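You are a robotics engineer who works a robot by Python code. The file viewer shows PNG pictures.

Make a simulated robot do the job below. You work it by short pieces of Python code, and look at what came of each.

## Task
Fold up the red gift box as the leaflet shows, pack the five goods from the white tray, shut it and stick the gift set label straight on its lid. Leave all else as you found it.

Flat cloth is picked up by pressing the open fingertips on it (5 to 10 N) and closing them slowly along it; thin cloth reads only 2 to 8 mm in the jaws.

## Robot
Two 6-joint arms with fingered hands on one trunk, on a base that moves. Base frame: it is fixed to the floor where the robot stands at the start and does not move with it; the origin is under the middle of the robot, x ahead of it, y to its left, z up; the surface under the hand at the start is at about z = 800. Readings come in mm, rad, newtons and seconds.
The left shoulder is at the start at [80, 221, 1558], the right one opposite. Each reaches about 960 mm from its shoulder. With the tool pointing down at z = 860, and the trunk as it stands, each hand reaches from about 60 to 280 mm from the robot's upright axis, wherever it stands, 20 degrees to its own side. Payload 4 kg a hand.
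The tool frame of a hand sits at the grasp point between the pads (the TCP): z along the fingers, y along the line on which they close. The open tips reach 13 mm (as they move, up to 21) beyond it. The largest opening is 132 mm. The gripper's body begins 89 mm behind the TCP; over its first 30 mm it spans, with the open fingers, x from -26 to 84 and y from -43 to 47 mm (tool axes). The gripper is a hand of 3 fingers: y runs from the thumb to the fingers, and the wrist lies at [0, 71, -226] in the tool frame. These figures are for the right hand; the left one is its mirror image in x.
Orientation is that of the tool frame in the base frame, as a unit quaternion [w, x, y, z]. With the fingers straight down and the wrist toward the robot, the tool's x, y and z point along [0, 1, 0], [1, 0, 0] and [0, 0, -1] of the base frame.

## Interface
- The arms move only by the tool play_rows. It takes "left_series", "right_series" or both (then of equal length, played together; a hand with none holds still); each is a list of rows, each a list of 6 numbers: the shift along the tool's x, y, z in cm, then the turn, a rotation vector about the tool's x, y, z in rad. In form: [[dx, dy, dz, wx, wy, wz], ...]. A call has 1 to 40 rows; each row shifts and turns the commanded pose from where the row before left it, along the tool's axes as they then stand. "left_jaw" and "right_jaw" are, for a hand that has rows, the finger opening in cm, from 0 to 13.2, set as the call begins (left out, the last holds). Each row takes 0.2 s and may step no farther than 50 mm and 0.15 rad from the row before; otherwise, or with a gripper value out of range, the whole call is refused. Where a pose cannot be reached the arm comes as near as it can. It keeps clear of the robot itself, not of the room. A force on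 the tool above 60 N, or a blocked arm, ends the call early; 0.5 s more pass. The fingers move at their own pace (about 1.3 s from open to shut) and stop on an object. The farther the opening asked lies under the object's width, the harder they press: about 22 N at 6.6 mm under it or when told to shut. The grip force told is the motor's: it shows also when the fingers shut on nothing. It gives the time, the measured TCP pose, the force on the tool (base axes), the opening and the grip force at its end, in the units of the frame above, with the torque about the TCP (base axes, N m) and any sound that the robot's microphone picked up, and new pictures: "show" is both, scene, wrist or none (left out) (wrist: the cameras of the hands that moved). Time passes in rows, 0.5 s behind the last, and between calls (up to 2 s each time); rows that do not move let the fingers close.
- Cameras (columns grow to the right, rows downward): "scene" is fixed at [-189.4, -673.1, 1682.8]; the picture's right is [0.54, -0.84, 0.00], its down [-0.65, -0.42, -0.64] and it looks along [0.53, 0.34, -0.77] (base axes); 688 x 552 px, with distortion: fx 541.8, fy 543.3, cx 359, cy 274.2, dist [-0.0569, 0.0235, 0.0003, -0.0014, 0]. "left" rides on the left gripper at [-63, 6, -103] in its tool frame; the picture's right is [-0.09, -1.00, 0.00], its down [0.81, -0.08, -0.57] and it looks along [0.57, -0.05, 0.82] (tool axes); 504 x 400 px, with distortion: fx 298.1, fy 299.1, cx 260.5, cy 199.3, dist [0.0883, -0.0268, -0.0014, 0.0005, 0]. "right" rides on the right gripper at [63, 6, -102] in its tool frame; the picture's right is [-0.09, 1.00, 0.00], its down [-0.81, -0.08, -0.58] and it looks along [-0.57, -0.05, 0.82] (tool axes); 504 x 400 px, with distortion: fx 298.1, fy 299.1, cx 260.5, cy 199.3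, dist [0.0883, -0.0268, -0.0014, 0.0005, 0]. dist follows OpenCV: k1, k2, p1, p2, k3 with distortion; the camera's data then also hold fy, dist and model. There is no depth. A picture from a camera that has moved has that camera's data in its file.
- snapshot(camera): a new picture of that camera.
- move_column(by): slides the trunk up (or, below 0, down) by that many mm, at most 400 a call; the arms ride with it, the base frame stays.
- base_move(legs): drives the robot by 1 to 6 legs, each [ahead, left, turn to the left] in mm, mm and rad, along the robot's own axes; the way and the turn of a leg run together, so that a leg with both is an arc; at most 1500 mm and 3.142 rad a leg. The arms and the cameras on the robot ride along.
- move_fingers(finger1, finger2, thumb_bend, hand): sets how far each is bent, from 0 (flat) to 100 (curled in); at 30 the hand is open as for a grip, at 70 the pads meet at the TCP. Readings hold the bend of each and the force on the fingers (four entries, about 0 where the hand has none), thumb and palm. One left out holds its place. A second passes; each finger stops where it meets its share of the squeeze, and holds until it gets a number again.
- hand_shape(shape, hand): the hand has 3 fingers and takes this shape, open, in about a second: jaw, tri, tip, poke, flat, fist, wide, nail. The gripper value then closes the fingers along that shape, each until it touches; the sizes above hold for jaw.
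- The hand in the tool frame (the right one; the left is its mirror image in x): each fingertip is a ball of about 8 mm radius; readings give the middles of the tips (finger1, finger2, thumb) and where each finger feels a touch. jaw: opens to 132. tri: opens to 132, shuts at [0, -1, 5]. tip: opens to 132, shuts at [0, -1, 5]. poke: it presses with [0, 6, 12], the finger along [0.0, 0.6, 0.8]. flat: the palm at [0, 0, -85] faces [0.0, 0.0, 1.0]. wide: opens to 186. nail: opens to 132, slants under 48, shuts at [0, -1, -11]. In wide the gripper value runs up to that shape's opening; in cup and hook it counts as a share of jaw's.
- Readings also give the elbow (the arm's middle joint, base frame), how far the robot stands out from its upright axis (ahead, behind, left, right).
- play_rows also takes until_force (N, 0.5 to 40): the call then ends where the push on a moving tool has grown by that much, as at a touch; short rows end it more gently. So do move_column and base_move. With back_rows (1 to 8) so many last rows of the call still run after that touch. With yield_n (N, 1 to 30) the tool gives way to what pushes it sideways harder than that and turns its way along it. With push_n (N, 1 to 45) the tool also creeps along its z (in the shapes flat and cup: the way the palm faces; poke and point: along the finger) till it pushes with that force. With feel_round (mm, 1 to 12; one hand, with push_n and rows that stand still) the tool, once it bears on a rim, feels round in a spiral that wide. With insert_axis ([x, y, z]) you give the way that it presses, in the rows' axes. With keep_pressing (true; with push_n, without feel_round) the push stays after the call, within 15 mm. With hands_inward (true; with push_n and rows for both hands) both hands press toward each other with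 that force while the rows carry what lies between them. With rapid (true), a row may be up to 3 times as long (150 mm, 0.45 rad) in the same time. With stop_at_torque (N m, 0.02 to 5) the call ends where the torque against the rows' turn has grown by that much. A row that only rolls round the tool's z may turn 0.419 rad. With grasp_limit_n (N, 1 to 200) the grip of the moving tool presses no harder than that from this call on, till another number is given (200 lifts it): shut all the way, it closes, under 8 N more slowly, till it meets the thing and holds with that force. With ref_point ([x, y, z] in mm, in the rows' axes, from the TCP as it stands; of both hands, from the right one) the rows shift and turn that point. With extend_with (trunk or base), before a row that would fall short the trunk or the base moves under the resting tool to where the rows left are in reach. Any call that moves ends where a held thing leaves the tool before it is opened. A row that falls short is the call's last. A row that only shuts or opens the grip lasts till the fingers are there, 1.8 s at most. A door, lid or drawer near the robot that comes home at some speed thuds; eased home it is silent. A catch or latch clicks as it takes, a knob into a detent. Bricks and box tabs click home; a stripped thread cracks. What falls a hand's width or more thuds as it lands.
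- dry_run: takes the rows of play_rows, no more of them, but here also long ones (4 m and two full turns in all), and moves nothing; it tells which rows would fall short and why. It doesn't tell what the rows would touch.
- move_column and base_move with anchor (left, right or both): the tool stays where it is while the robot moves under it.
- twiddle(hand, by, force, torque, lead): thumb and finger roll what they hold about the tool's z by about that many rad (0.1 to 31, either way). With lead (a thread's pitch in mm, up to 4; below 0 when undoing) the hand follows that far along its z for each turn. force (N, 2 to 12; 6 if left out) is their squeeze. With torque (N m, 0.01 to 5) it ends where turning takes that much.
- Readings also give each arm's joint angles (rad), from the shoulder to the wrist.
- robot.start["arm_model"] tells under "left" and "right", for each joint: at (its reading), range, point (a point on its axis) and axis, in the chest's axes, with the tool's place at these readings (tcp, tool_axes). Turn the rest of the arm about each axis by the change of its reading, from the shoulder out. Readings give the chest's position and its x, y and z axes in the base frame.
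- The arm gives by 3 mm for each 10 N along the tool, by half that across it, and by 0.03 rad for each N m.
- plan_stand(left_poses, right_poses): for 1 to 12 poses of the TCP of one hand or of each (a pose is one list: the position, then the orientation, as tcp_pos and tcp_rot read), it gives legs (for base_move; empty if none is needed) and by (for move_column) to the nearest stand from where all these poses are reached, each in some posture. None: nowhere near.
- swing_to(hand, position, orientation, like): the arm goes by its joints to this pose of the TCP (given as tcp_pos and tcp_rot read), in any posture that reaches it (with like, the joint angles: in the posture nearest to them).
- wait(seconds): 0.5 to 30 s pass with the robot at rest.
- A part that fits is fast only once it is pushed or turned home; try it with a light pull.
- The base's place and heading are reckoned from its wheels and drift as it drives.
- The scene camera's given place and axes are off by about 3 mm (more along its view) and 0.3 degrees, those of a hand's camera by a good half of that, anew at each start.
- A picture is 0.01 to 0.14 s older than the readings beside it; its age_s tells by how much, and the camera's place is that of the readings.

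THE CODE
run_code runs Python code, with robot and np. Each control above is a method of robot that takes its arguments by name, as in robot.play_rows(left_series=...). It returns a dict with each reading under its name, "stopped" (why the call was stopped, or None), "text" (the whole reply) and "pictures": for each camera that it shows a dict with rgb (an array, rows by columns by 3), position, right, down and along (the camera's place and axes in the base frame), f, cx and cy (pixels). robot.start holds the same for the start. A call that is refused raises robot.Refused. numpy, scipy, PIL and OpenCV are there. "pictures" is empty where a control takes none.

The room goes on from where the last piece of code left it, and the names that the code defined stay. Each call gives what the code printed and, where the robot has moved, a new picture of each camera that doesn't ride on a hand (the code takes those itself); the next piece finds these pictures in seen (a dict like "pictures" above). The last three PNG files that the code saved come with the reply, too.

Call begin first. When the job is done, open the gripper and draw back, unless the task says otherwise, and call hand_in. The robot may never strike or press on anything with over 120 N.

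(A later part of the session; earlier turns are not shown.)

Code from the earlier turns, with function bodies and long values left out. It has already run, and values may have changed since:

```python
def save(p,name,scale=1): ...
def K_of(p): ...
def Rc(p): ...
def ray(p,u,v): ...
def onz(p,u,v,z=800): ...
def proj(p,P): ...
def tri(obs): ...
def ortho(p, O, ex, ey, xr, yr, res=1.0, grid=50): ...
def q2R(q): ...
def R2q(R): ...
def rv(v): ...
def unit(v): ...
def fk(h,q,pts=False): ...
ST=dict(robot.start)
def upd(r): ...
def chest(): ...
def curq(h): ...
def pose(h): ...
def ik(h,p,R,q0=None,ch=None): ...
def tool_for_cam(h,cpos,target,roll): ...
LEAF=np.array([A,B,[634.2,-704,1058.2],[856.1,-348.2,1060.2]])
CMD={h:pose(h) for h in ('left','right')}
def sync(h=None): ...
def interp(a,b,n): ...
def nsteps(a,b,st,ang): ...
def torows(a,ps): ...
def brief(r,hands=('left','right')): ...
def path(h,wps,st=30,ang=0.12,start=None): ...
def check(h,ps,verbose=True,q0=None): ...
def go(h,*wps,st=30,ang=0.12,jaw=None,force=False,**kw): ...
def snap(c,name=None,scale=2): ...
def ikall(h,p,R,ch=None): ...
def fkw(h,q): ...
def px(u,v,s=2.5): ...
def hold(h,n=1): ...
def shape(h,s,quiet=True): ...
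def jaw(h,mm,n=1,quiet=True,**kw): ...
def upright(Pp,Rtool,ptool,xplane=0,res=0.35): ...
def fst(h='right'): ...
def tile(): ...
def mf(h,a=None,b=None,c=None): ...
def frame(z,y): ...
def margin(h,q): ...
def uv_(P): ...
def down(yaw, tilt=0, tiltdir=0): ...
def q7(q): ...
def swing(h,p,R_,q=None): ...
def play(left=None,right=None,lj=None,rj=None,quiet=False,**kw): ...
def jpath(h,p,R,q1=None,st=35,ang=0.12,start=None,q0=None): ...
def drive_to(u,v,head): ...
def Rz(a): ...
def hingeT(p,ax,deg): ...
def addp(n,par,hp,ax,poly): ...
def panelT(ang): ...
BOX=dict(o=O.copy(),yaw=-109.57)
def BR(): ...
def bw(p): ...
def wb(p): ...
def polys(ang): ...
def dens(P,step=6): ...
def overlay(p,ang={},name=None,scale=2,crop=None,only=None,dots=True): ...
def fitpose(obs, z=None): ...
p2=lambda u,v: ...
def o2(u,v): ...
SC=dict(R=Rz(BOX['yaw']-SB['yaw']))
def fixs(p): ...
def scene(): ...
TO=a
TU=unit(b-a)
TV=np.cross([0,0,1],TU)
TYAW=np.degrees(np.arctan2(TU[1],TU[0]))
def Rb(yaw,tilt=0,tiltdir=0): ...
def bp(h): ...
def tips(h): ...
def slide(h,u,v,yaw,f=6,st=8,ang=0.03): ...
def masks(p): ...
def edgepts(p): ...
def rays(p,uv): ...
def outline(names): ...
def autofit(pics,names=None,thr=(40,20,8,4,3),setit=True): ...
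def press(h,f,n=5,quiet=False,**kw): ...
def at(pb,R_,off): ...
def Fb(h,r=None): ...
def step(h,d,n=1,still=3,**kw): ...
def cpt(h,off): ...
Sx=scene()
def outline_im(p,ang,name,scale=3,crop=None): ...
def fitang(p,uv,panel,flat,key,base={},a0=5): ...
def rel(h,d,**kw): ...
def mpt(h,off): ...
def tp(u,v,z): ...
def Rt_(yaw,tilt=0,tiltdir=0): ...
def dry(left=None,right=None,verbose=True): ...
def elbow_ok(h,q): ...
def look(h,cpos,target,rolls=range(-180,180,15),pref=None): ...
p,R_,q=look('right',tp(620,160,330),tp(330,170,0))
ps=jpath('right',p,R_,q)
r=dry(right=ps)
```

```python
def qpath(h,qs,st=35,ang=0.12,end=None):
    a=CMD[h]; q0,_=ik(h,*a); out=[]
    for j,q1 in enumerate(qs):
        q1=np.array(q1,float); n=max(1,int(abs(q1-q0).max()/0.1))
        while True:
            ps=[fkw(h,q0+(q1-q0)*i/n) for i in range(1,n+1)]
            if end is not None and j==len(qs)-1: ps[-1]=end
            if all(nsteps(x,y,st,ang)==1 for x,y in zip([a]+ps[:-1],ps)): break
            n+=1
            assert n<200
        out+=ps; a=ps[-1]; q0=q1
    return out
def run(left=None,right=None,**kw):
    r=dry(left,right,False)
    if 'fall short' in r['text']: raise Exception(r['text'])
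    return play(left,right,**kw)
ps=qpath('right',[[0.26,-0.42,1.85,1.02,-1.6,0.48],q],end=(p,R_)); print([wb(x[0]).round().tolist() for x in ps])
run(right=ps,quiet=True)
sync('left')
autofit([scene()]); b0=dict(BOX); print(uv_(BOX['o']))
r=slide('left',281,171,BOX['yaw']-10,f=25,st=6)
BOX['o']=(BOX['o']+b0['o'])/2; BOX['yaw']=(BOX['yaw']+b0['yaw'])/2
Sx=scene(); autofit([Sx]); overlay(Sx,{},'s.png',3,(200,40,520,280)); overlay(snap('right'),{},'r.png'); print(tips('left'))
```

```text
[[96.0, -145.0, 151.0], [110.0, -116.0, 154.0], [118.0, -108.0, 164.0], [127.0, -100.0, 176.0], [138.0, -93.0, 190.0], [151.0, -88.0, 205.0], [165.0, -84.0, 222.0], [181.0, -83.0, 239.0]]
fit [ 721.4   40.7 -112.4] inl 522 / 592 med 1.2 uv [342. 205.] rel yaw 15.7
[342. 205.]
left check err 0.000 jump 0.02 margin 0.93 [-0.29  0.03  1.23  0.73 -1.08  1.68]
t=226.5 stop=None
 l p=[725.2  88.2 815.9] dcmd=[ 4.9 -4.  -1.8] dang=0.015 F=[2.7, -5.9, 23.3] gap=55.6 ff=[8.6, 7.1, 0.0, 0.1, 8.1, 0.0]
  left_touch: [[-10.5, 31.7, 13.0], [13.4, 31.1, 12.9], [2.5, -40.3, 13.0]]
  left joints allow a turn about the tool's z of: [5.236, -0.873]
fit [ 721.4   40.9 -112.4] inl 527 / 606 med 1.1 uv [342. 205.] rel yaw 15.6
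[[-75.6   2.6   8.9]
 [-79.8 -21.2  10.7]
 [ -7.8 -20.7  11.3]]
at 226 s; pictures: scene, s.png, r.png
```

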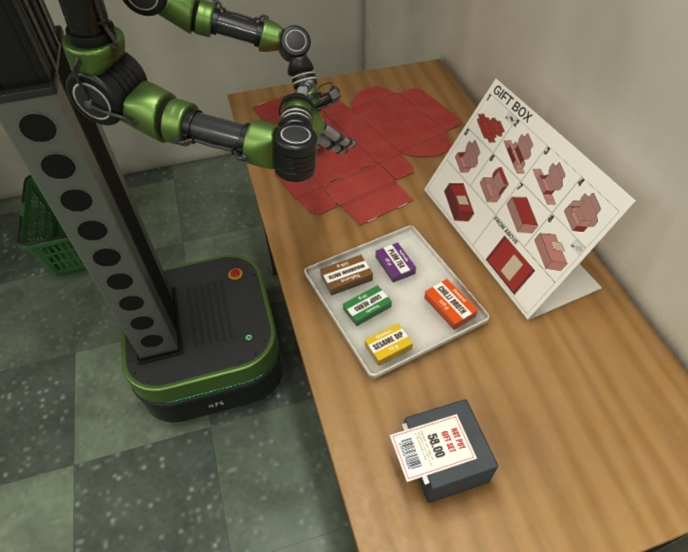

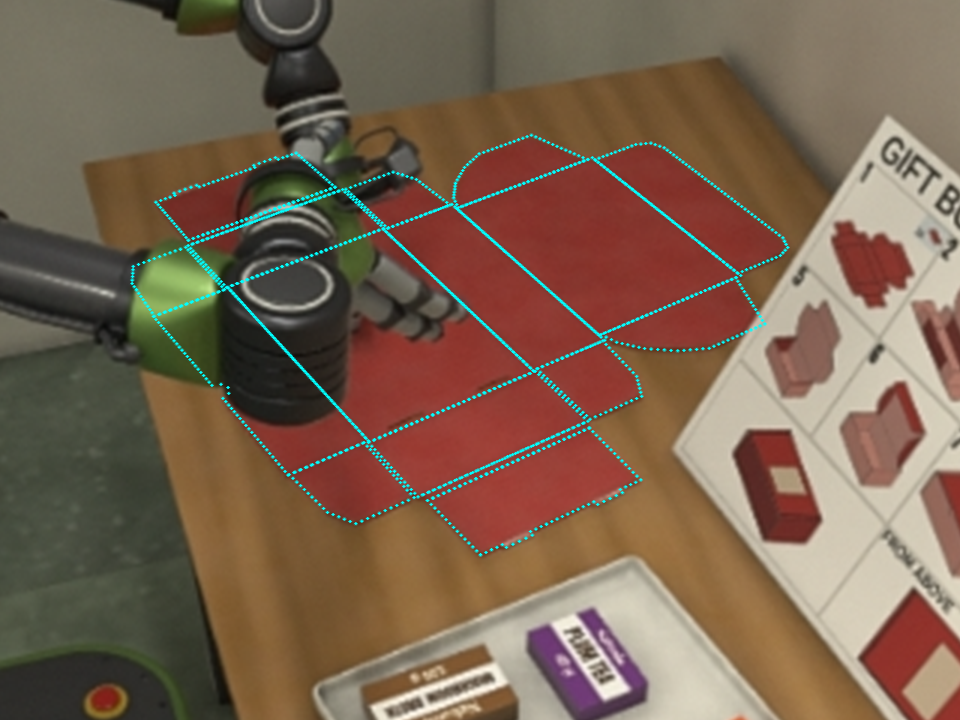

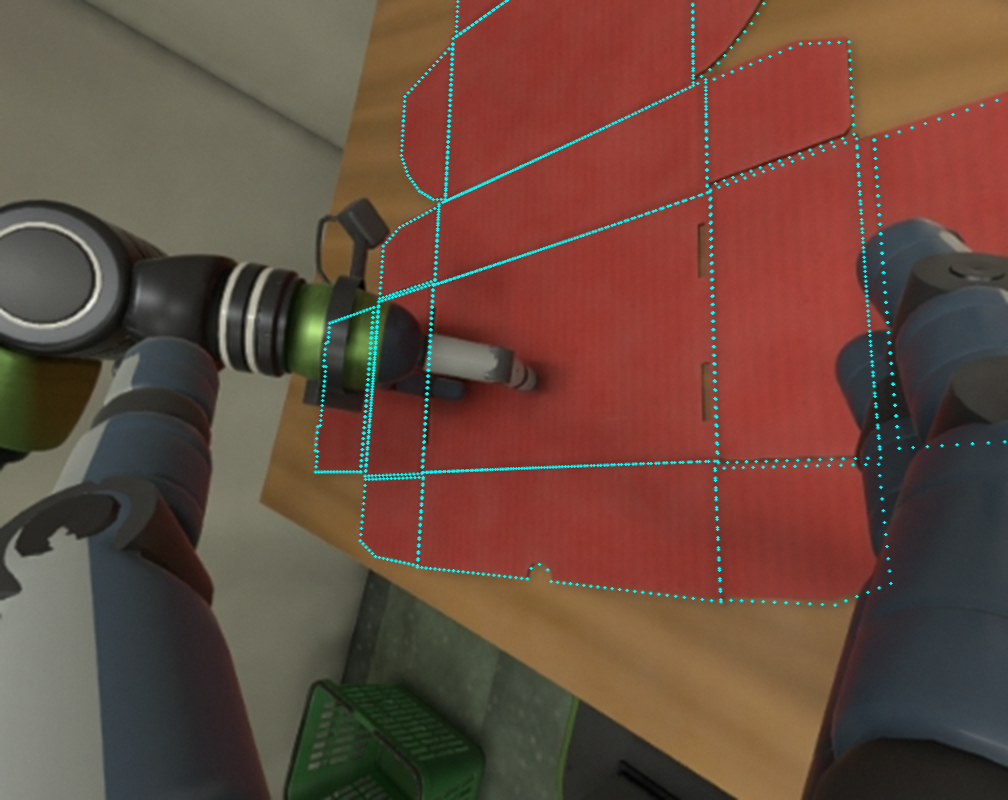

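```python
rel('left',[0,0,30],quiet=True)
shape('left','wide'); jaw('left',155); fst('left')
go('left',(bw([0,55,25]),Rb(180)),quiet=True)
go('left',(bw([0,55,-10]),None),st=4,until_force=3,quiet=True)
press('left',8); print(tips('left'))
b0=dict(BOX)
r=slide('left',281,171,BOX['yaw']-10,f=8,st=6)
BOX['o']=(BOX['o']+b0['o'])/2; BOX['yaw']=(BOX['yaw']+b0['yaw'])/2
PR=snap('right'); autofit([PR]); overlay(PR,{},'r.png'); print(tips('left'))
```

```text
wide 156.9 0.0 [20.0, 21.0, 31.0] [[-12.9, 84.9, -1.7], [12.4, 84.4, -0.7], [0.5, -85.9, -2.8]] [0.0, 0.0, 0.0, 0.1, 0.0, 0.0]
t=232.2 stop=stopped in row 4 (left hand): the force on the tool changed by as much as was asked; the commanded pose now lies on the row's line, as far along as the tool got
 l p=[767.5  26.8 807.8] dcmd=[-4.7  6.9 15.8] dang=0.020 F=[-0.3, 1.4, 2.3] gap=153.6 ff=[0.2, 0.1, 0.0, 0.1, 2.1, 0.0]
  left_touch: [None, None, [-0.3, -87.2, 4.9]]
  left joints allow a turn about the tool's z of: [0.873, -0.698]
  stopped in row 4 (left hand): the force on the tool changed by as much as was asked; the commanded pose now lies on the row's line, as far along as the tool got
t=233.8 stop=None
 l p=[766.1  25.  808.5] dcmd=[-1.4 -1.8  0.7] dang=0.007 F=[-0.2, 1.4, 9.2] gap=154.9 ff=[1.6, 2.0, 0.0, 0.1, 5.6, 0.1]
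  left_mean force: [0.24, 0.37, 6.52]
  left_still pressing with: 8
  left_touch: [[-11.8, 84.3, 5.5], [10.8, 83.9, 5.5], [0.3, -86.3, 3.5]]
  right_mean force: [0.32, 0.08, -0.25]
  left joints allow a turn about the tool's z of: [0.873, -0.698]
[[-85.7  60.3   8. ]
 [-85.8  36.7   7.7]
 [ 83.3  46.7   7.9]]
left check err 0.000 jump 0.02 margin 0.85 [-0.19  0.16  1.04  0.76 -1.11  1.55]
t=237.3 stop=None
 l p=[774.1  87.3 807.2] dcmd=[ 0.7  0.6 -1.3] dang=0.011 F=[-0.6, -2.9, 5.5] gap=153.9 ff=[1.5, 2.2, 0.0, 0.0, 2.4, 0.1]
  left_touch: [[-11.9, 84.8, 5.0], [11.0, 85.8, 4.3], [0.2, -88.1, 2.8]]
  left joints allow a turn about the tool's z of: [1.745, -1.047]
fit [ 724.    61.4 -114.2] inl 952 / 988 med 0.8 uv [324. 195.] rel yaw 13.8
[[-127.9   58.4    7.2]
 [-130.4   34.5    7.6]
 [  44.2   22.8    8.6]]
at 237 s; pictures: scene, r.png
```

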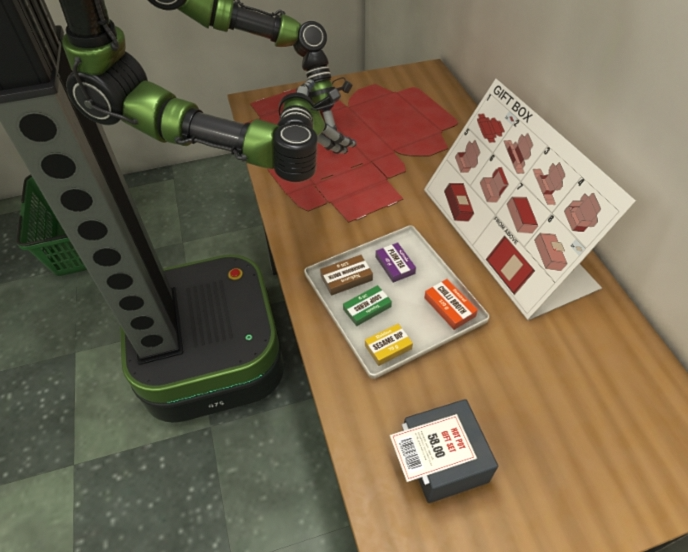

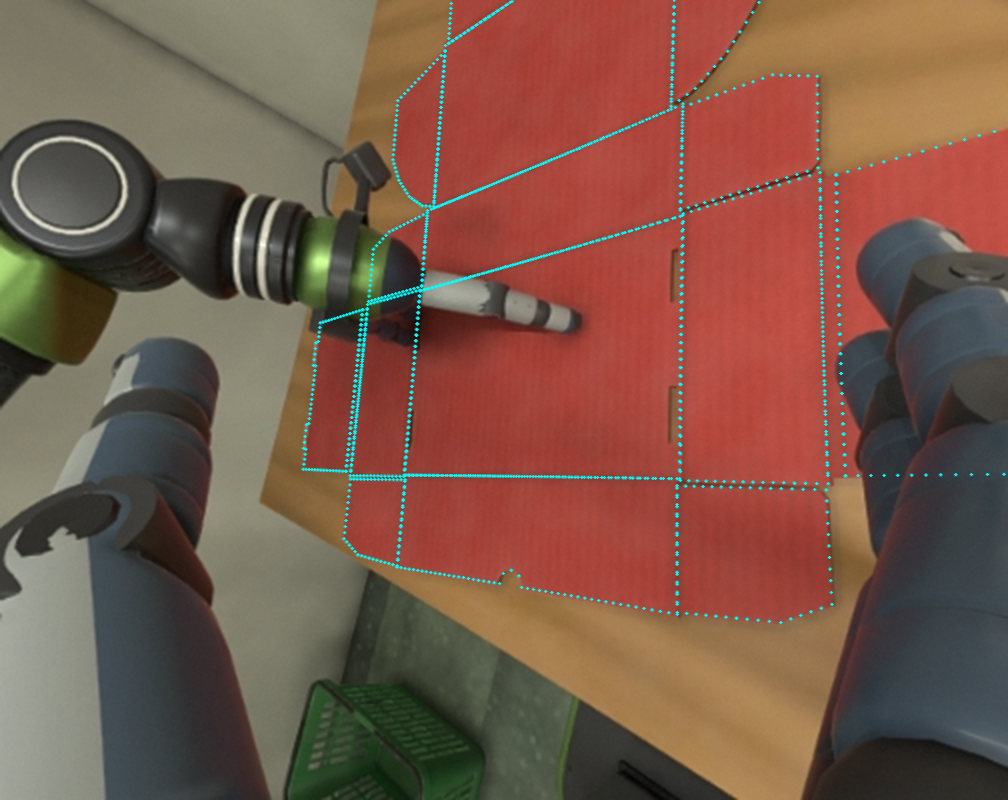

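```python
rel('left',[0,0,50],quiet=True)
shape('left','wide'); shape('right','wide'); upd(robot.wait(seconds=1)); fst('left'); fst('right')
TW=np.array([0,-101.,-13.5])
def Rp(yaw,extra=0,tilt=0,tiltdir=0):
    # pointer: thumb (wide) vertical, palmar side toward yaw (box frame); extra>0 swings the tip toward the palmar side
    d=np.array([np.cos(np.radians(tiltdir)),np.sin(np.radians(tiltdir)),0])
    return BR()@rv(np.cross([0,0,-1],d)*np.radians(tilt))@down(yaw,35+extra,yaw)
pl=jpath('left',*at([-222,98,50],Rp(120),TW)); pr=jpath('right',*at([218,97,50],Rp(45),TW))
for h,ps in (('left',pl),('right',pr)):
    print(h,[wb(x[0]+x[1]@TW).round().tolist() for x in ps]); print(min(wb(x[0]+x[1]@np.array([0,101,-12]))[2] for x in ps))
dry(pl,pr)
```

```text
t=238.3 stop=stopped in row 2 (left hand): the held thing left the tool; the commanded pose is now the measured one
 l p=[773.5  89.3 829. ] dcmd=[ -0.6   2.  -28.2] dang=0.004 F=[-0.5, -0.9, -0.1] gap=154.0 ff=[0.1, 0.0, 0.0, 0.1, 0.0, 0.0]
  left joints allow a turn about the tool's z of: [5.061, -1.047]
  stopped in row 2 (left hand): the held thing left the tool; the commanded pose is now the measured one
wide 185.8 0.0 [2.0, 2.0, 19.0] [[-11.6, 101.8, -12.9], [11.7, 102.6, -12.4], [1.1, -102.9, -14.6]] [0.1, 0.1, 0.1, 0.0, 0.0, 0.0]
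wide 184.0 0.0 [2.0, 1.0, 24.0] [[12.1, 102.9, -13.6], [-11.9, 102.4, -13.1], [-0.1, -100.9, -13.3]] [0.0, 0.1, 0.1, 0.0, 0.0, 0.0]
left jpath n 11 q [-0.19  0.12  1.15  0.73 -1.16  1.62] -> [ 0.13  0.16  1.31  0.05 -1.55  0.64] zmin 832
right jpath n 16 q [ 0.59 -0.21  1.7   1.52 -1.92  0.79] -> [-0.09  0.53  0.75  0.05 -1.36  0.62] zmin 872
left [[34.0, 30.0, 37.0], [12.0, 40.0, 35.0], [-10.0, 49.0, 33.0], [-34.0, 58.0, 32.0], [-59.0, 67.0, 32.0], [-84.0, 74.0, 33.0], [-111.0, 81.0, 34.0], [-138.0, 87.0, 37.0], [-166.0, 92.0, 40.0], [-194.0, 96.0, 44.0], [-222.0, 98.0, 50.0]]
48.46397817213244
right [[129.0, -81.0, 276.0], [132.0, -67.0, 247.0], [135.0, -55.0, 219.0], [138.0, -43.0, 193.0], [142.0, -32.0, 168.0], [147.0, -22.0, 144.0], [153.0, -13.0, 123.0], [159.0, -3.0, 104.0], [166.0, 6.0, 87.0], [174.0, 16.0, 73.0], [182.0, 27.0, 61.0], [190.0, 38.0, 53.0], [198.0, 51.0, 48.0], [206.0, 65.0, 45.0], [212.0, 80.0, 46.0], [218.0, 97.0, 50.0]]
93.83547355341295
dry: every row is in reach
left fingertips at the last pose, as now bent (base frame): [[1071.0, 229.0, 968.0], [1069.0, 252.0, 968.0], [902.0, 223.0, 852.0]]
right fingertips at the last pose, as now bent (base frame): [[794.0, -328.0, 967.0], [772.0, -336.0, 967.0], [722.0, -176.0, 850.0]]
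at 241 s; pictures: scene
```

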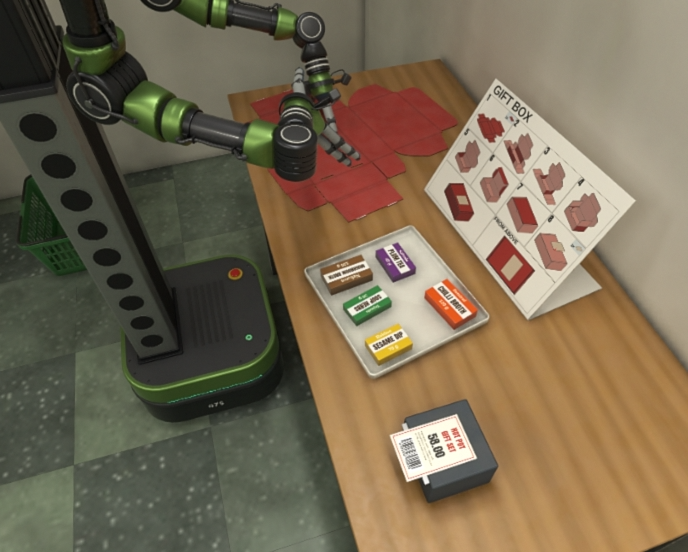

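```python
def chain_thumb(tip):
    b=np.array([-33,-90.]); t=np.array(tip[1:],float); d=t-b; D=min(np.linalg.norm(d),103.9); a=(50**2-54**2+D*D)/(2*D); hh=np.sqrt(max(0,50**2-a*a)); e=d/np.linalg.norm(d)
    k=b+a*e+hh*np.array([-e[1],e[0]]); return [np.r_[0,x] for x in (b,k,t)]
def chain_finger(tip):
    b=np.array([32,-92.]); t=np.array(tip[1:],float); D=np.linalg.norm(t-b)
    th=np.linspace(0,1.7,120); ends=48+35*np.exp(1j*th)+23*np.exp(1j*th*1.85); i=np.argmin(abs(abs(ends)-D))
    c=complex(*(t-b)); rot=c/abs(c)/(ends[i]/abs(ends[i])); P=[0,48*rot,(48+35*np.exp(1j*th[i]))*rot,c]
    return [np.array([tip[0],b[0]+complex(p).real,b[1]+complex(p).imag]) for p in P]
def tipsfor(sh,g):
    if sh=='wide' and g>132: k=(g-132)/54; return [[12,74+28*k,5-18*k*k*0.5-9*k],[-12,74+28*k,5-18*k*k*0.5-9*k],[0,-75-26*k,4-17.5*k]]
    if sh=='nail': return [[12,g/2+8,-11],[-12,g/2+8,-11],[0,-g/2-9,-12]]
    return [[12,g/2+8,5],[-12,g/2+8,5],[0,-g/2-9,4]]
def spheres(h,T=None):
    T=ST[h+'_fingertips'] if T is None else T; S_=[]
    def seg(a,b,r,n):
        m=max(1,int(np.linalg.norm(np.array(b)-a)/6))
        for i in range(m+1): S_.append((np.array(a)+(np.array(b)-a)*i/m,r,n))
    c=chain_thumb(T[2]); seg(c[0],c[1],10,'th1'); seg(c[1],c[2],8.3,'th2'); S_.append((c[1],10.5,'thk'))
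    for k in (0,1):
        c=chain_finger(T[k]); seg(c[0],c[1],10,'f1'); seg(c[1],c[2],8.7,'f2'); seg(c[2],c[3],8.2,'f3')
    seg([0,-19,-113],[0,19,-113],29,'palm'); seg([0,0,-135],[0,40,-190],36,'flange'); seg([0,71,-226],[0,71,-226],58,'wrist')
    s=1 if h=='right' else -1
    seg([s*66,6,-108],[s*66,6,-108],20,'cam'); seg([s*30,6,-135],[s*75,6,-125],12,'cam')
    return np.array([x[0] for x in S_]),np.array([x[1] for x in S_]),[x[2] for x in S_]
def polydist(P,X):
    n=unit(np.sum([np.cross(P[i]-P[0],P[i+1]-P[0]) for i in range(1,len(P)-1)],0)); e1=unit(P[1]-P[0]); e2=np.cross(n,e1)
    Q=(P-P[0])@np.stack([e1,e2],1); Y=(X-P[0])@np.stack([e1,e2,n],1)
    A=Q;B_=np.roll(Q,-1,0); D=B_-A; t=np.clip(((Y[:,None,:2]-A)*D).sum(2)/(D*D).sum(1),0,1); de=np.linalg.norm(Y[:,None,:2]-(A+t[...,None]*D),axis=2).min(1)
    y=Y[:,1][:,None]; x=Y[:,0][:,None]
    with np.errstate(all='ignore'): cr=((A[:,1]>y)!=(B_[:,1]>y))&(x<A[:,0]+(y-A[:,1])*D[:,0]/D[:,1])
    de[cr.sum(1)%2==1]=0; return np.hypot(de,Y[:,2])
def leafP(): return LEAF@SC['R'].T+SC['t']
def handw(h,ps,T=None):
    c,r,n=spheres(h,T); return ps[0]+c@ps[1].T,r,n
def clear(h,pss,ang=None,T=None,other=None,oT=None,skip=(),lim=15,verbose=True):
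    # smallest clearances over a list of poses; ang: dict or list of dicts
    if isinstance(pss,tuple): pss=[pss]
    c,r,n=spheres(h,T); res={}
    oh='left' if h=='right' else 'right'
    def put(k,d,i):
        for part in set(n):
            m=np.array([x==part for x in n]); v=d[m].min()
            if (k,part) not in res or v<res[(k,part)][0]: res[(k,part)]=(v,i)
    for i,ps in enumerate(pss):
        X=ps[0]+c@ps[1].T
        put('leaf',polydist(leafP(),X)-r-25,i)
        u=(X-TO)@TU; v=(X-TO)@TV; z=X[:,2]-800
        put('table',np.sqrt(np.maximum(-u,0)**2+np.maximum(-v,0)**2+np.maximum(z,0)**2+np.maximum(-30-z,0)**2)-r,i)
        op=other[i] if isinstance(other,list) else (other or CMD[oh]); Y,r2,_=handw(oh,op,oT)
        put('other',(np.linalg.norm(X[:,None]-Y,axis=2)-r2).min(1)-r-10,i)
        a=ang[i] if isinstance(ang,list) else ang
        if a is not None:
            Xb=wb(X)
            for k,P in polys(a).items():
                if k not in skip: put(k,polydist(P,Xb)-r,i)
    out=sorted((round(float(v[0]),1),k[0],k[1],v[1]) for k,v in res.items() if v[0]<lim)
    if verbose: print(h,'clear',out[:14])
    return out
_play2=play
def play(left=None,right=None,lj=None,rj=None,quiet=False,**kw):
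    return _play2(left,right,lj,rj,quiet,**kw)
def lift(h,d,**kw):
    tgt=(CMD[h][0]+BR()@np.array(d,float),CMD[h][1])
    for i in range(3):
        r=go(h,tgt,quiet=True,**kw)
        if not r['stopped'] or 'held thing' not in r['stopped']: break
    return r
clear('right',pr,{})
pr=jpath('right',*at([218,97,50],Rp(-15),TW)); clear('right',pr,{},other=pl[-1]); clear('left',pl,{})
run(left=pl,quiet=True); run(right=pr,quiet=True)
print(tips('left'),tips('right'))
PL=snap('left');PR=snap('right'); autofit([PL],setit=False); autofit([PR],setit=False); autofit([PL,PR])
overlay(PL,{},'l.png');overlay(PR,{},'r.png');
```

```text
right clear [(-29.3, 'leaf', 'f3', 15), (-11.4, 'leaf', 'f2', 15), (14.5, 'leaf', 'f1', 15)]
right jpath n 17 q [ 0.59 -0.21  1.7   1.52 -1.92  0.79] -> [-0.07  0.46  0.88  0.09 -1.33  1.64] zmin 870
right clear []
left clear []
[[-295.6  248.6  164.5]
 [-316.3  237.8  164.5]
 [-222.6   95.9   48.7]] [[382.7  66.3 166.3]
 [376.5  43.1 165.7]
 [218.4  95.7  48.6]]
fit [ 723.1   63.4 -114.3] inl 142 / 142 med 0.3 uv [323. 193.] rel yaw 13.7
fit [ 720.2   61.9 -114.2] inl 544 / 548 med 0.5 uv [326. 191.] rel yaw 13.8
fit [ 721.4   61.6 -114.5] inl 689 / 690 med 0.5 uv [326. 192.] rel yaw 13.6
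at 248 s; pictures: scene, l.png, r.png
```

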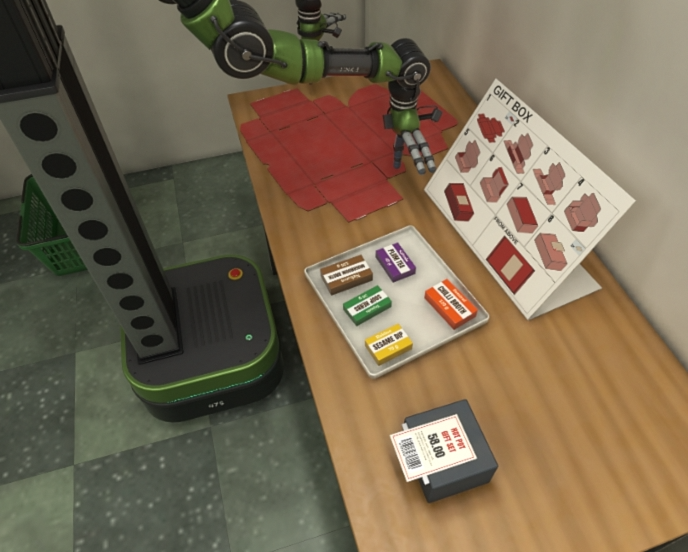

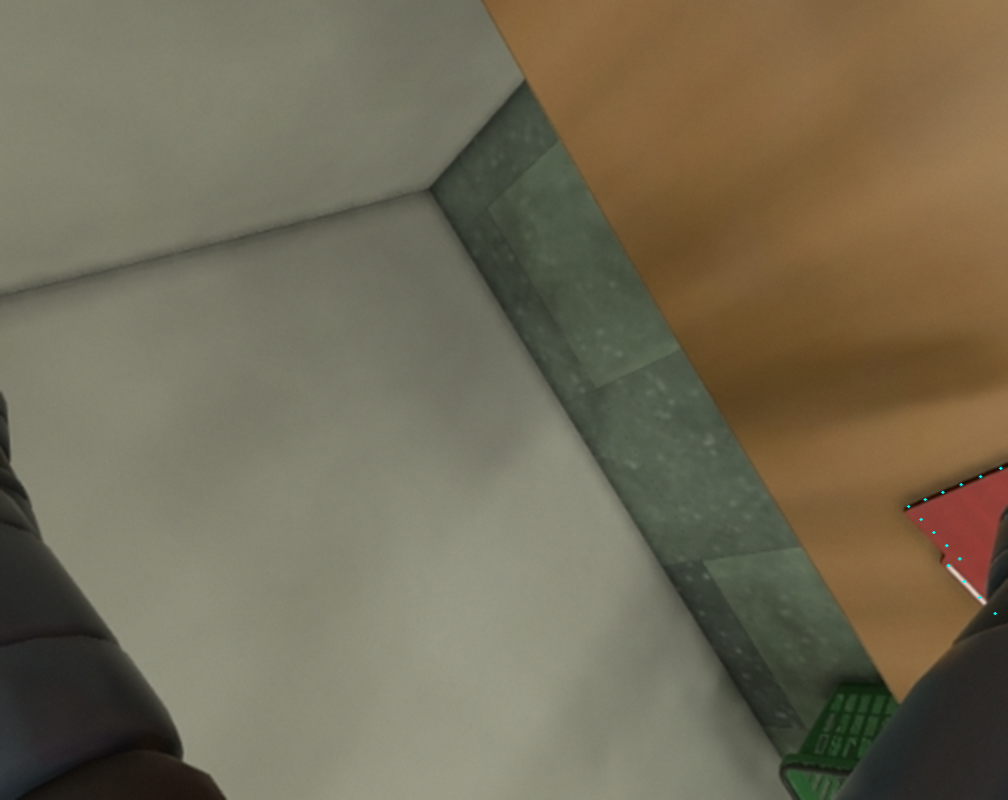

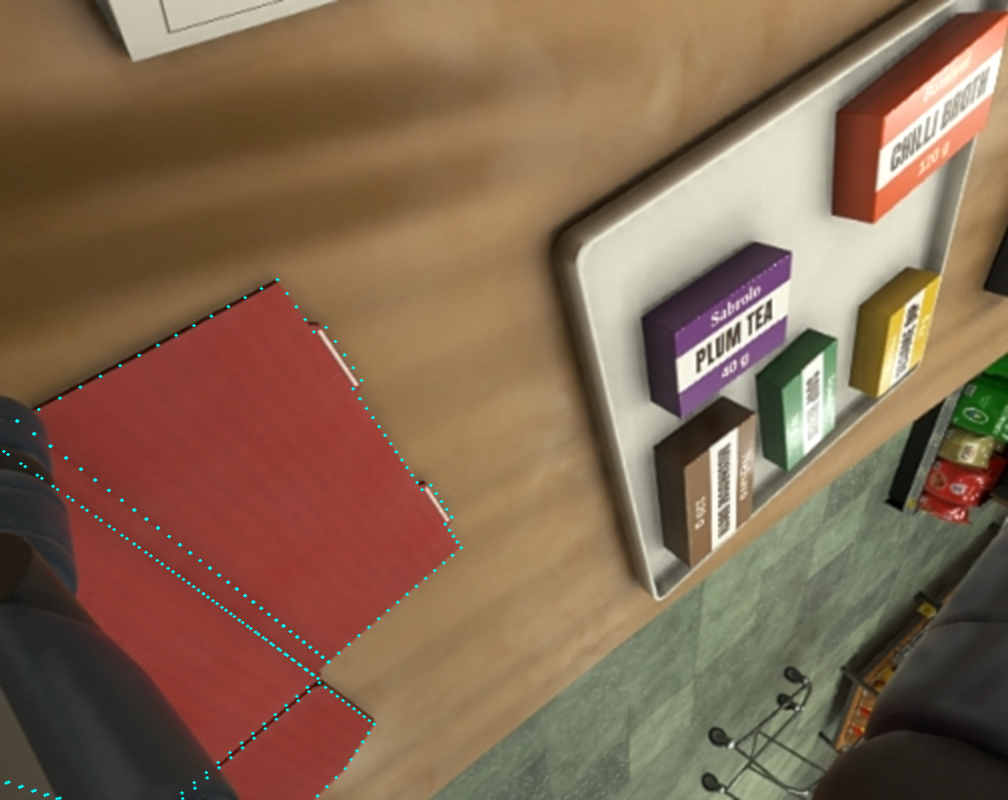

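```python
print('wall',uv_(onz(PL,*p2(431,188),0)),uv_(onz(PL,*p2(770,740),0)),uv_(onz(PL,*p2(524,80),0)))
print('table left edge',uv_(onz(PL,*p2(484,2))),uv_(onz(PL,*p2(900,700))))
def touchdown(h,pb,R_,off,f=2.0,z0=16,z1=-2):
    go(h,at([pb[0],pb[1],z0],R_,off),quiet=True)
    r=go(h,at([pb[0],pb[1],z1],R_,off),st=1.5,until_force=f,quiet=True)
    return r
touchdown('left',[-222,97],Rp(120),TW); touchdown('right',[218,97],Rp(-15),TW)
step('left',[0,0,0]); step('right',[0,0,0]); print(tips('left')[2],tips('right')[2])
```

```text
wall [-786.  674.] [-790. -780.] [-469.  679.]
table left edge [ -2. 401.] [ -1. 126.]
t=252.3 stop=stopped in row 9 (left hand): the force on the tool changed by as much as was asked; the commanded pose now lies on the row's line, as far along as the tool got
 l p=[990.6 230.7 853.8] dcmd=[-1.  -1.6  6.9] dang=0.006 F=[-0.4, 1.0, 1.3] gap=185.8 ff=[0.1, 0.0, 0.0, 0.0, 1.0, 0.0]
  left_touch: [None, None, [-0.1, -107.9, -8.0]]
  left joints allow a turn about the tool's z of: [4.014, -1.92]
  stopped in row 9 (left hand): the force on the tool changed by as much as was asked; the commanded pose now lies on the row's line, as far along as the tool got
t=255.3 stop=stopped in row 8 (right hand): the force on the tool changed by as much as was asked; the commanded pose now lies on the row's line, as far along as the tool got
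 r p=[ 661.5 -247.1  855.5] dcmd=[-0.4 -0.2  8.6] dang=0.014 F=[-0.2, -0.6, 0.8] gap=185.7 ff=[0.0, 0.0, 0.0, 0.0, 0.8, 0.0]
  left_touch: [None, None, [0.0, -106.3, -6.6]]
  right_touch: [None, None, [0.2, -109.0, -9.6]]
  right joints allow a turn about the tool's z of: [1.047, -0.175]
  stopped in row 8 (right hand): the force on the tool changed by as much as was asked; the commanded pose now lies on the row's line, as far along as the tool got
l tcp [-268.5  174.3   52.3] F [ 0.34 -0.12  1.12] ff [0.1, 0.0, 0.0, 0.0, 0.6] touch [None, None, [0.3, -109.7, -10.3]] []
r tcp [305.1  73.4  53.7] F [ 0.15 -0.28  0.91] ff [0.0, 0.1, 0.0, 0.0, 0.7] touch [None, None, [-0.4, -103.8, -4.7]] []
[-219.7   93.6    6. ] [219.   95.3   6. ]
at 258 s; pictures: scene
```

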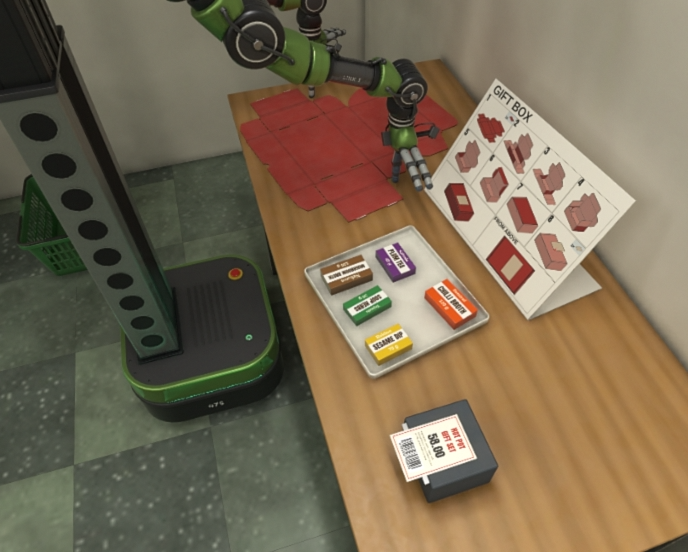

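```python
def pushblank(u,v,yaw,con,st=7,**kw):
    o1=tp(u,v,0); n=max(int(np.linalg.norm(o1-BOX['o'])/st),int(abs(np.radians(yaw-BOX['yaw']))/0.02))+1; P={}
    for h,pb in con.items():
        c=cpt(h,TW); Rr=BR().T@CMD[h][1]; tgt=np.array([pb[0],pb[1],c[2]])
        ps=hold(h,2)+[at(c+(tgt-c)*i/4,CMD[h][1],TW) for i in range(1,5)]
        for i in range(1,n+1):
            o=BOX['o']+(o1-BOX['o'])*i/n; Rm=Rz(BOX['yaw']+(yaw-BOX['yaw'])*i/n); R_=Rm@Rr
            ps.append((o+Rm@tgt-R_@TW,R_))
        P[h]=ps; clear(h,ps[::4],None,lim=3)
    r=run(**P,**kw); BOX['o']=o1; BOX['yaw']=yaw
    for h in con: sync(h)
    return r
dn=[0,-float(np.sin(np.radians(35))),float(np.cos(np.radians(35)))]
r=pushblank(245,125,TYAW,dict(left=(-218,84),right=(206,84)),push_n=2.5,insert_axis=dn)
PL=snap('left');PR=snap('right'); Sx=scene(); autofit([PR,Sx]); print(tips('left')[2],tips('right')[2])
overlay(Sx,{},'s.png',3,(200,40,520,280));overlay(PR,{},'r.png');
```

```text
left clear [(-0.9, 'table', 'th2', 0)]
right clear [(-0.0, 'table', 'th2', 0)]
t=262.8 stop=None
 l p=[1008.1  275.   854. ] dcmd=[-0.3  0.7  0.2] dang=0.004 F=[0.3, -0.3, 2.3] gap=186.0 ff=[0.0, 0.0, 0.1, 0.1, 1.5, 0.1]
 r p=[ 587.1 -100.   854.2] dcmd=[ 1.3  2.7 -1.3] dang=0.014 F=[-0.7, -1.3, 3.6] gap=183.1 ff=[0.0, 0.0, 0.1, 0.1, 3.5, 0.1]
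  left_touch: [None, None, [0.2, -110.8, -11.8]]
  right_touch: [None, None, [-0.6, -107.8, -8.0]]
  left joints allow a turn about the tool's z of: [3.316, -2.443]
  right joints allow a turn about the tool's z of: [0.698, -1.745]
fit [ 714.   172.  -126.9] inl 676 / 707 med 0.9 uv [243. 119.] rel yaw 1.1
[-211.6   86.7    6.1] [207.9  86.8   5.5]
at 263 s; pictures: scene, s.png, r.png
```

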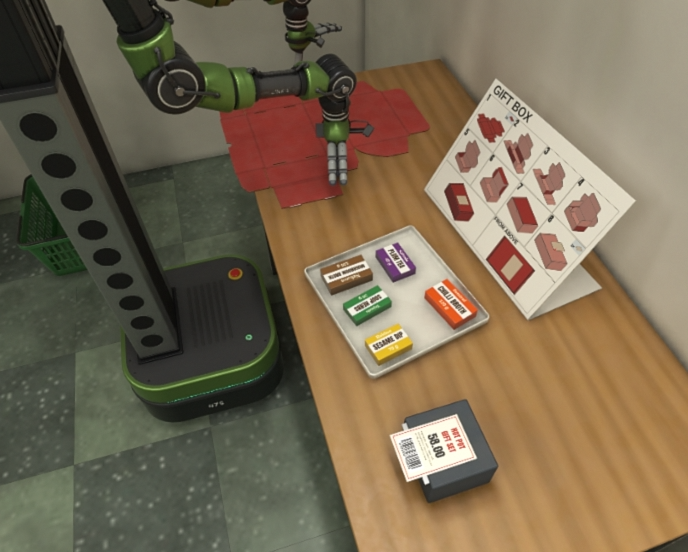

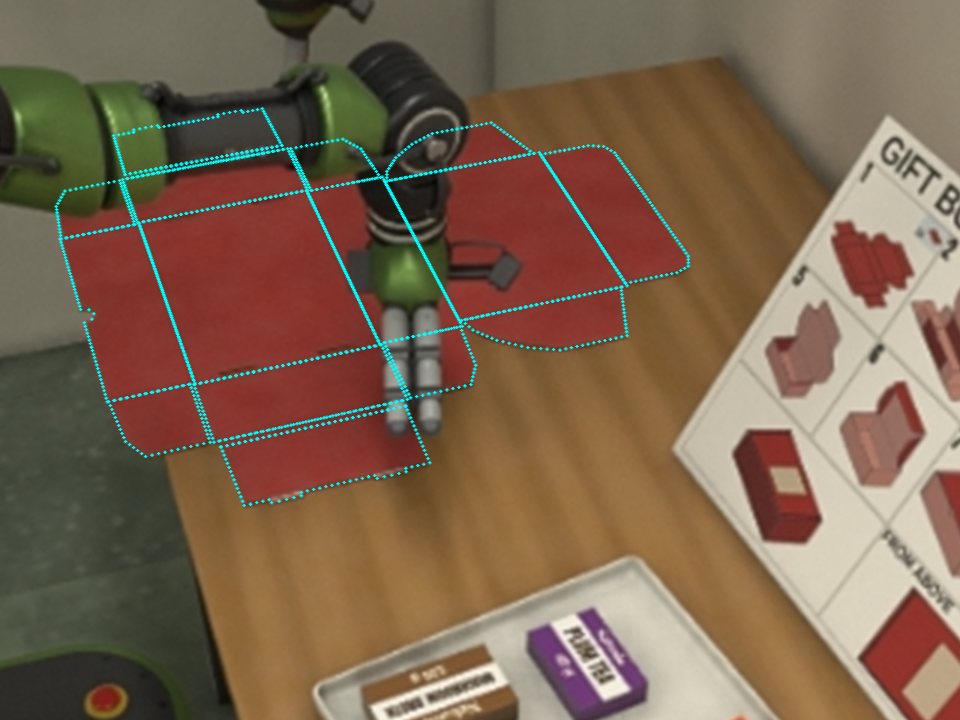

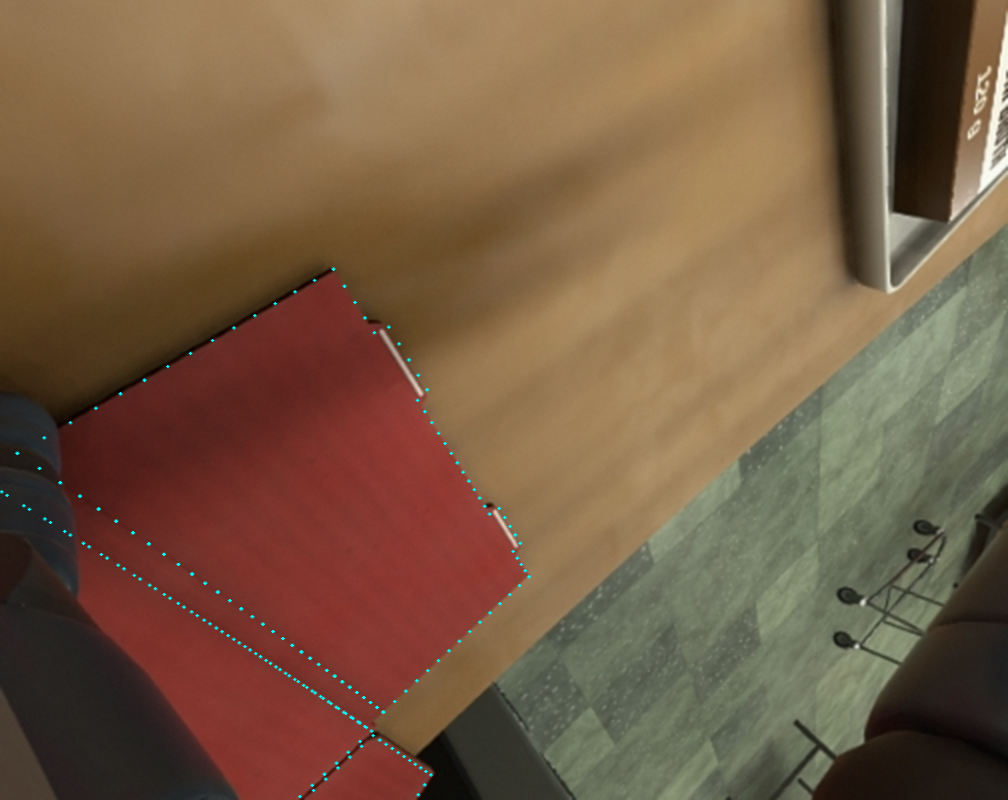

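```python
lift('left',[-5,8,70]); lift('right',[8,8,70])
shape('left','jaw'); jaw('left',100); shape('right','nail'); jaw('right',44); fst('right')
TH=np.array([0,-31.,-12.3]); Rn=Rb(90,32,90)
pl=jpath('left',bw([-5,5,45]),Rb(180)); clear('left',pl,{}); 
pr=jpath('right',*at([20,-185,70],Rn,TH)); clear('right',pr,{},other=pl[-1])
def arcpt(a,rad,off=9,x=20,hy=-81,sg=-1):
    a=np.radians(a); return np.array([x,hy+sg*(rad*np.cos(a)+off*np.sin(a)),-1+rad*np.sin(a)-off*np.cos(a)])
As=list(range(-5,61,5)); arc=[at(arcpt(a,62),Rn,TH) for a in As]
clear('right',arc,[{'front':max(a,0)} for a in As],other=(bw([-5,5,13]),Rb(180)))
print(check('right',pr+arc))
dry(pl,pr)
```

```text
nail 44.1 0.1 [61.0, 61.0, 48.0] [[12.2, 29.8, -10.7], [-12.1, 30.6, -10.3], [0.5, -30.7, -11.7]] [0.0, 0.1, 0.0, 0.0, 0.0, 0.0]
left jpath n 12 q [ 0.28  0.14  1.42  0.02 -1.65  0.25] -> [-0.13 -0.16  1.52  0.72 -1.31  1.55] zmin 847
left clear []
right jpath n 16 q [-0.23  0.07  1.51  0.08 -1.53  2.06] -> [-1.29 -0.16  1.62  0.13 -1.51  1.25] zmin 878
right clear [(-30.7, 'other', 'cam', 8), (11.2, 'other', 'thk', 5), (11.6, 'other', 'palm', 7), (11.7, 'other', 'th1', 5), (13.4, 'other', 'th2', 5), (14.4, 'other', 'flange', 7)]
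right clear [(-1.9, 'front', 'th2', 1), (7.3, 'front', 'f3', 0), (9.2, 'base', 'f3', 0), (9.3, 'table', 'f3', 0), (14.1, 'table', 'th2', 0)]
right check err 0.000 jump 0.39 margin 0.48 [-1.1  -0.08  1.48  0.13 -1.47  1.06]
(2.207320562395664e-05, np.float64(0.3900113020147813), np.float64(0.47731128327948635), array([-1.10158861, -0.07826498,  1.47788545,  0.12503967, -1.4676415 ,
        1.05964004]))
dry: every row is in reach
left fingertips at the last pose, as now bent (base frame): [[767.0, 213.0, 840.0], [748.0, 227.0, 840.0], [687.0, 127.0, 841.0]]
right fingertips at the last pose, as now bent (base frame): [[602.0, 244.0, 902.0], [588.0, 225.0, 902.0], [553.0, 266.0, 871.0]]
at 270 s; pictures: scene
```

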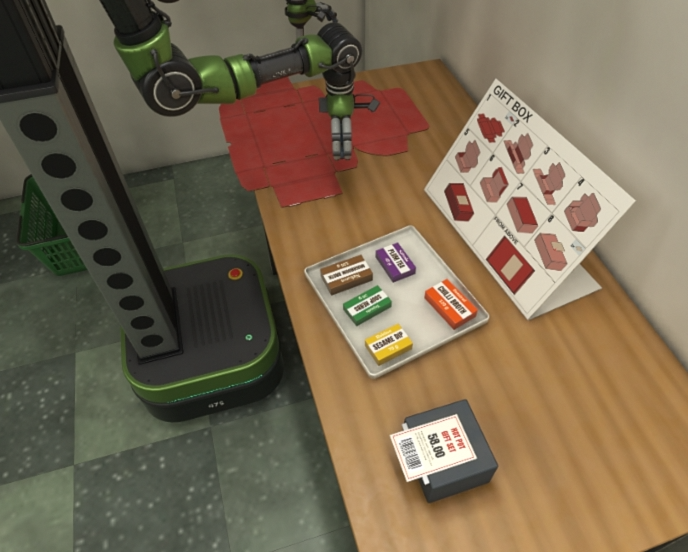

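```python
pr=jpath('right',*at([35,-185,70],Rn,TH)); clear('right',pr,{})
run(right=pr,quiet=True)
clear('left',pl,{}); run(left=pl,quiet=True)
PL=snap('left'); PR=snap('right'); autofit([PL,scene()])
go('left',(bw([0,5,8]),None),st=4,until_force=3,quiet=True)
press('left',20,n=8); fst('left')
go('right',at([35,-180,-20],Rn,TH),at([35,-143,-20],Rn,TH),st=15)
print(tips('right'))
overlay(snap('right'),{},'r.png');overlay(snap('left'),{},'l.png');
```

```text
right jpath n 16 q [-0.23  0.07  1.51  0.08 -1.53  2.06] -> [-1.27 -0.2   1.66  0.13 -1.51  1.23] zmin 878
right clear []
left clear []
fit [ 717.1  175.3 -126.9] inl 469 / 540 med 1.2 uv [239. 119.] rel yaw 1.1
t=279.8 stop=stopped in row 10 (left hand): the force on the tool changed by as much as was asked; the commanded pose now lies on the row's line, as far along as the tool got
 l p=[722.3 172.  816.8] dcmd=[ 1.2 -0.3  6.8] dang=0.012 F=[-1.4, -0.4, -0.2] gap=99.9 ff=[0.1, 0.3, 0.1, 0.1, 0.2, 0.1]
  left joints allow a turn about the tool's z of: [4.887, -1.047]
  stopped in row 10 (left hand): the force on the tool changed by as much as was asked; the commanded pose now lies on the row's line, as far along as the tool got
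t=281.9 stop=None
 l p=[720.4 172.4 814.7] dcmd=[-1.9  0.4 -2.1] dang=0.002 F=[0.1, 4.7, 20.6] gap=101.7 ff=[5.1, 5.6, 0.0, 0.1, 9.7, 0.1]
  left_mean force: [-1.34, 2.8, 18.64]
  left_still pressing with: 20
  left_touch: [[-9.2, 62.5, 13.5], [13.5, 61.8, 12.6], [2.0, -64.6, 12.2]]
  right_mean force: [-0.11, -0.02, -0.11]
  left joints allow a turn about the tool's z of: [4.887, -1.047]
jaw 101.7 0.0 [40.0, 39.0, 39.0] [[-13.4, 58.3, 5.4], [12.4, 58.4, 4.4], [0.5, -59.0, 5.2]] [5.1, 5.6, 0.0, 0.1, 9.7, 0.1]
t=285.3 stop=None
 r p=[605.8 212.4 787. ] dcmd=[-2.2 -1.  -1. ] dang=0.011 F=[-0.2, 0.8, 0.3] gap=44.5 ff=[0.2, 0.1, 0.1, 0.1, 0.0, 0.0]
  left_still pressing with: 20
  left_touch: [[-9.3, 60.3, 13.3], [13.6, 61.8, 13.5], [3.3, -64.5, 12.6]]
  right joints allow a turn about the tool's z of: [1.222, -4.363]
[[  24.6  -91.6    9.6]
 [  48.9  -90.6    9.9]
 [  36.8 -143.6  -21.1]]
at 285 s; pictures: scene, r.png, l.png
```

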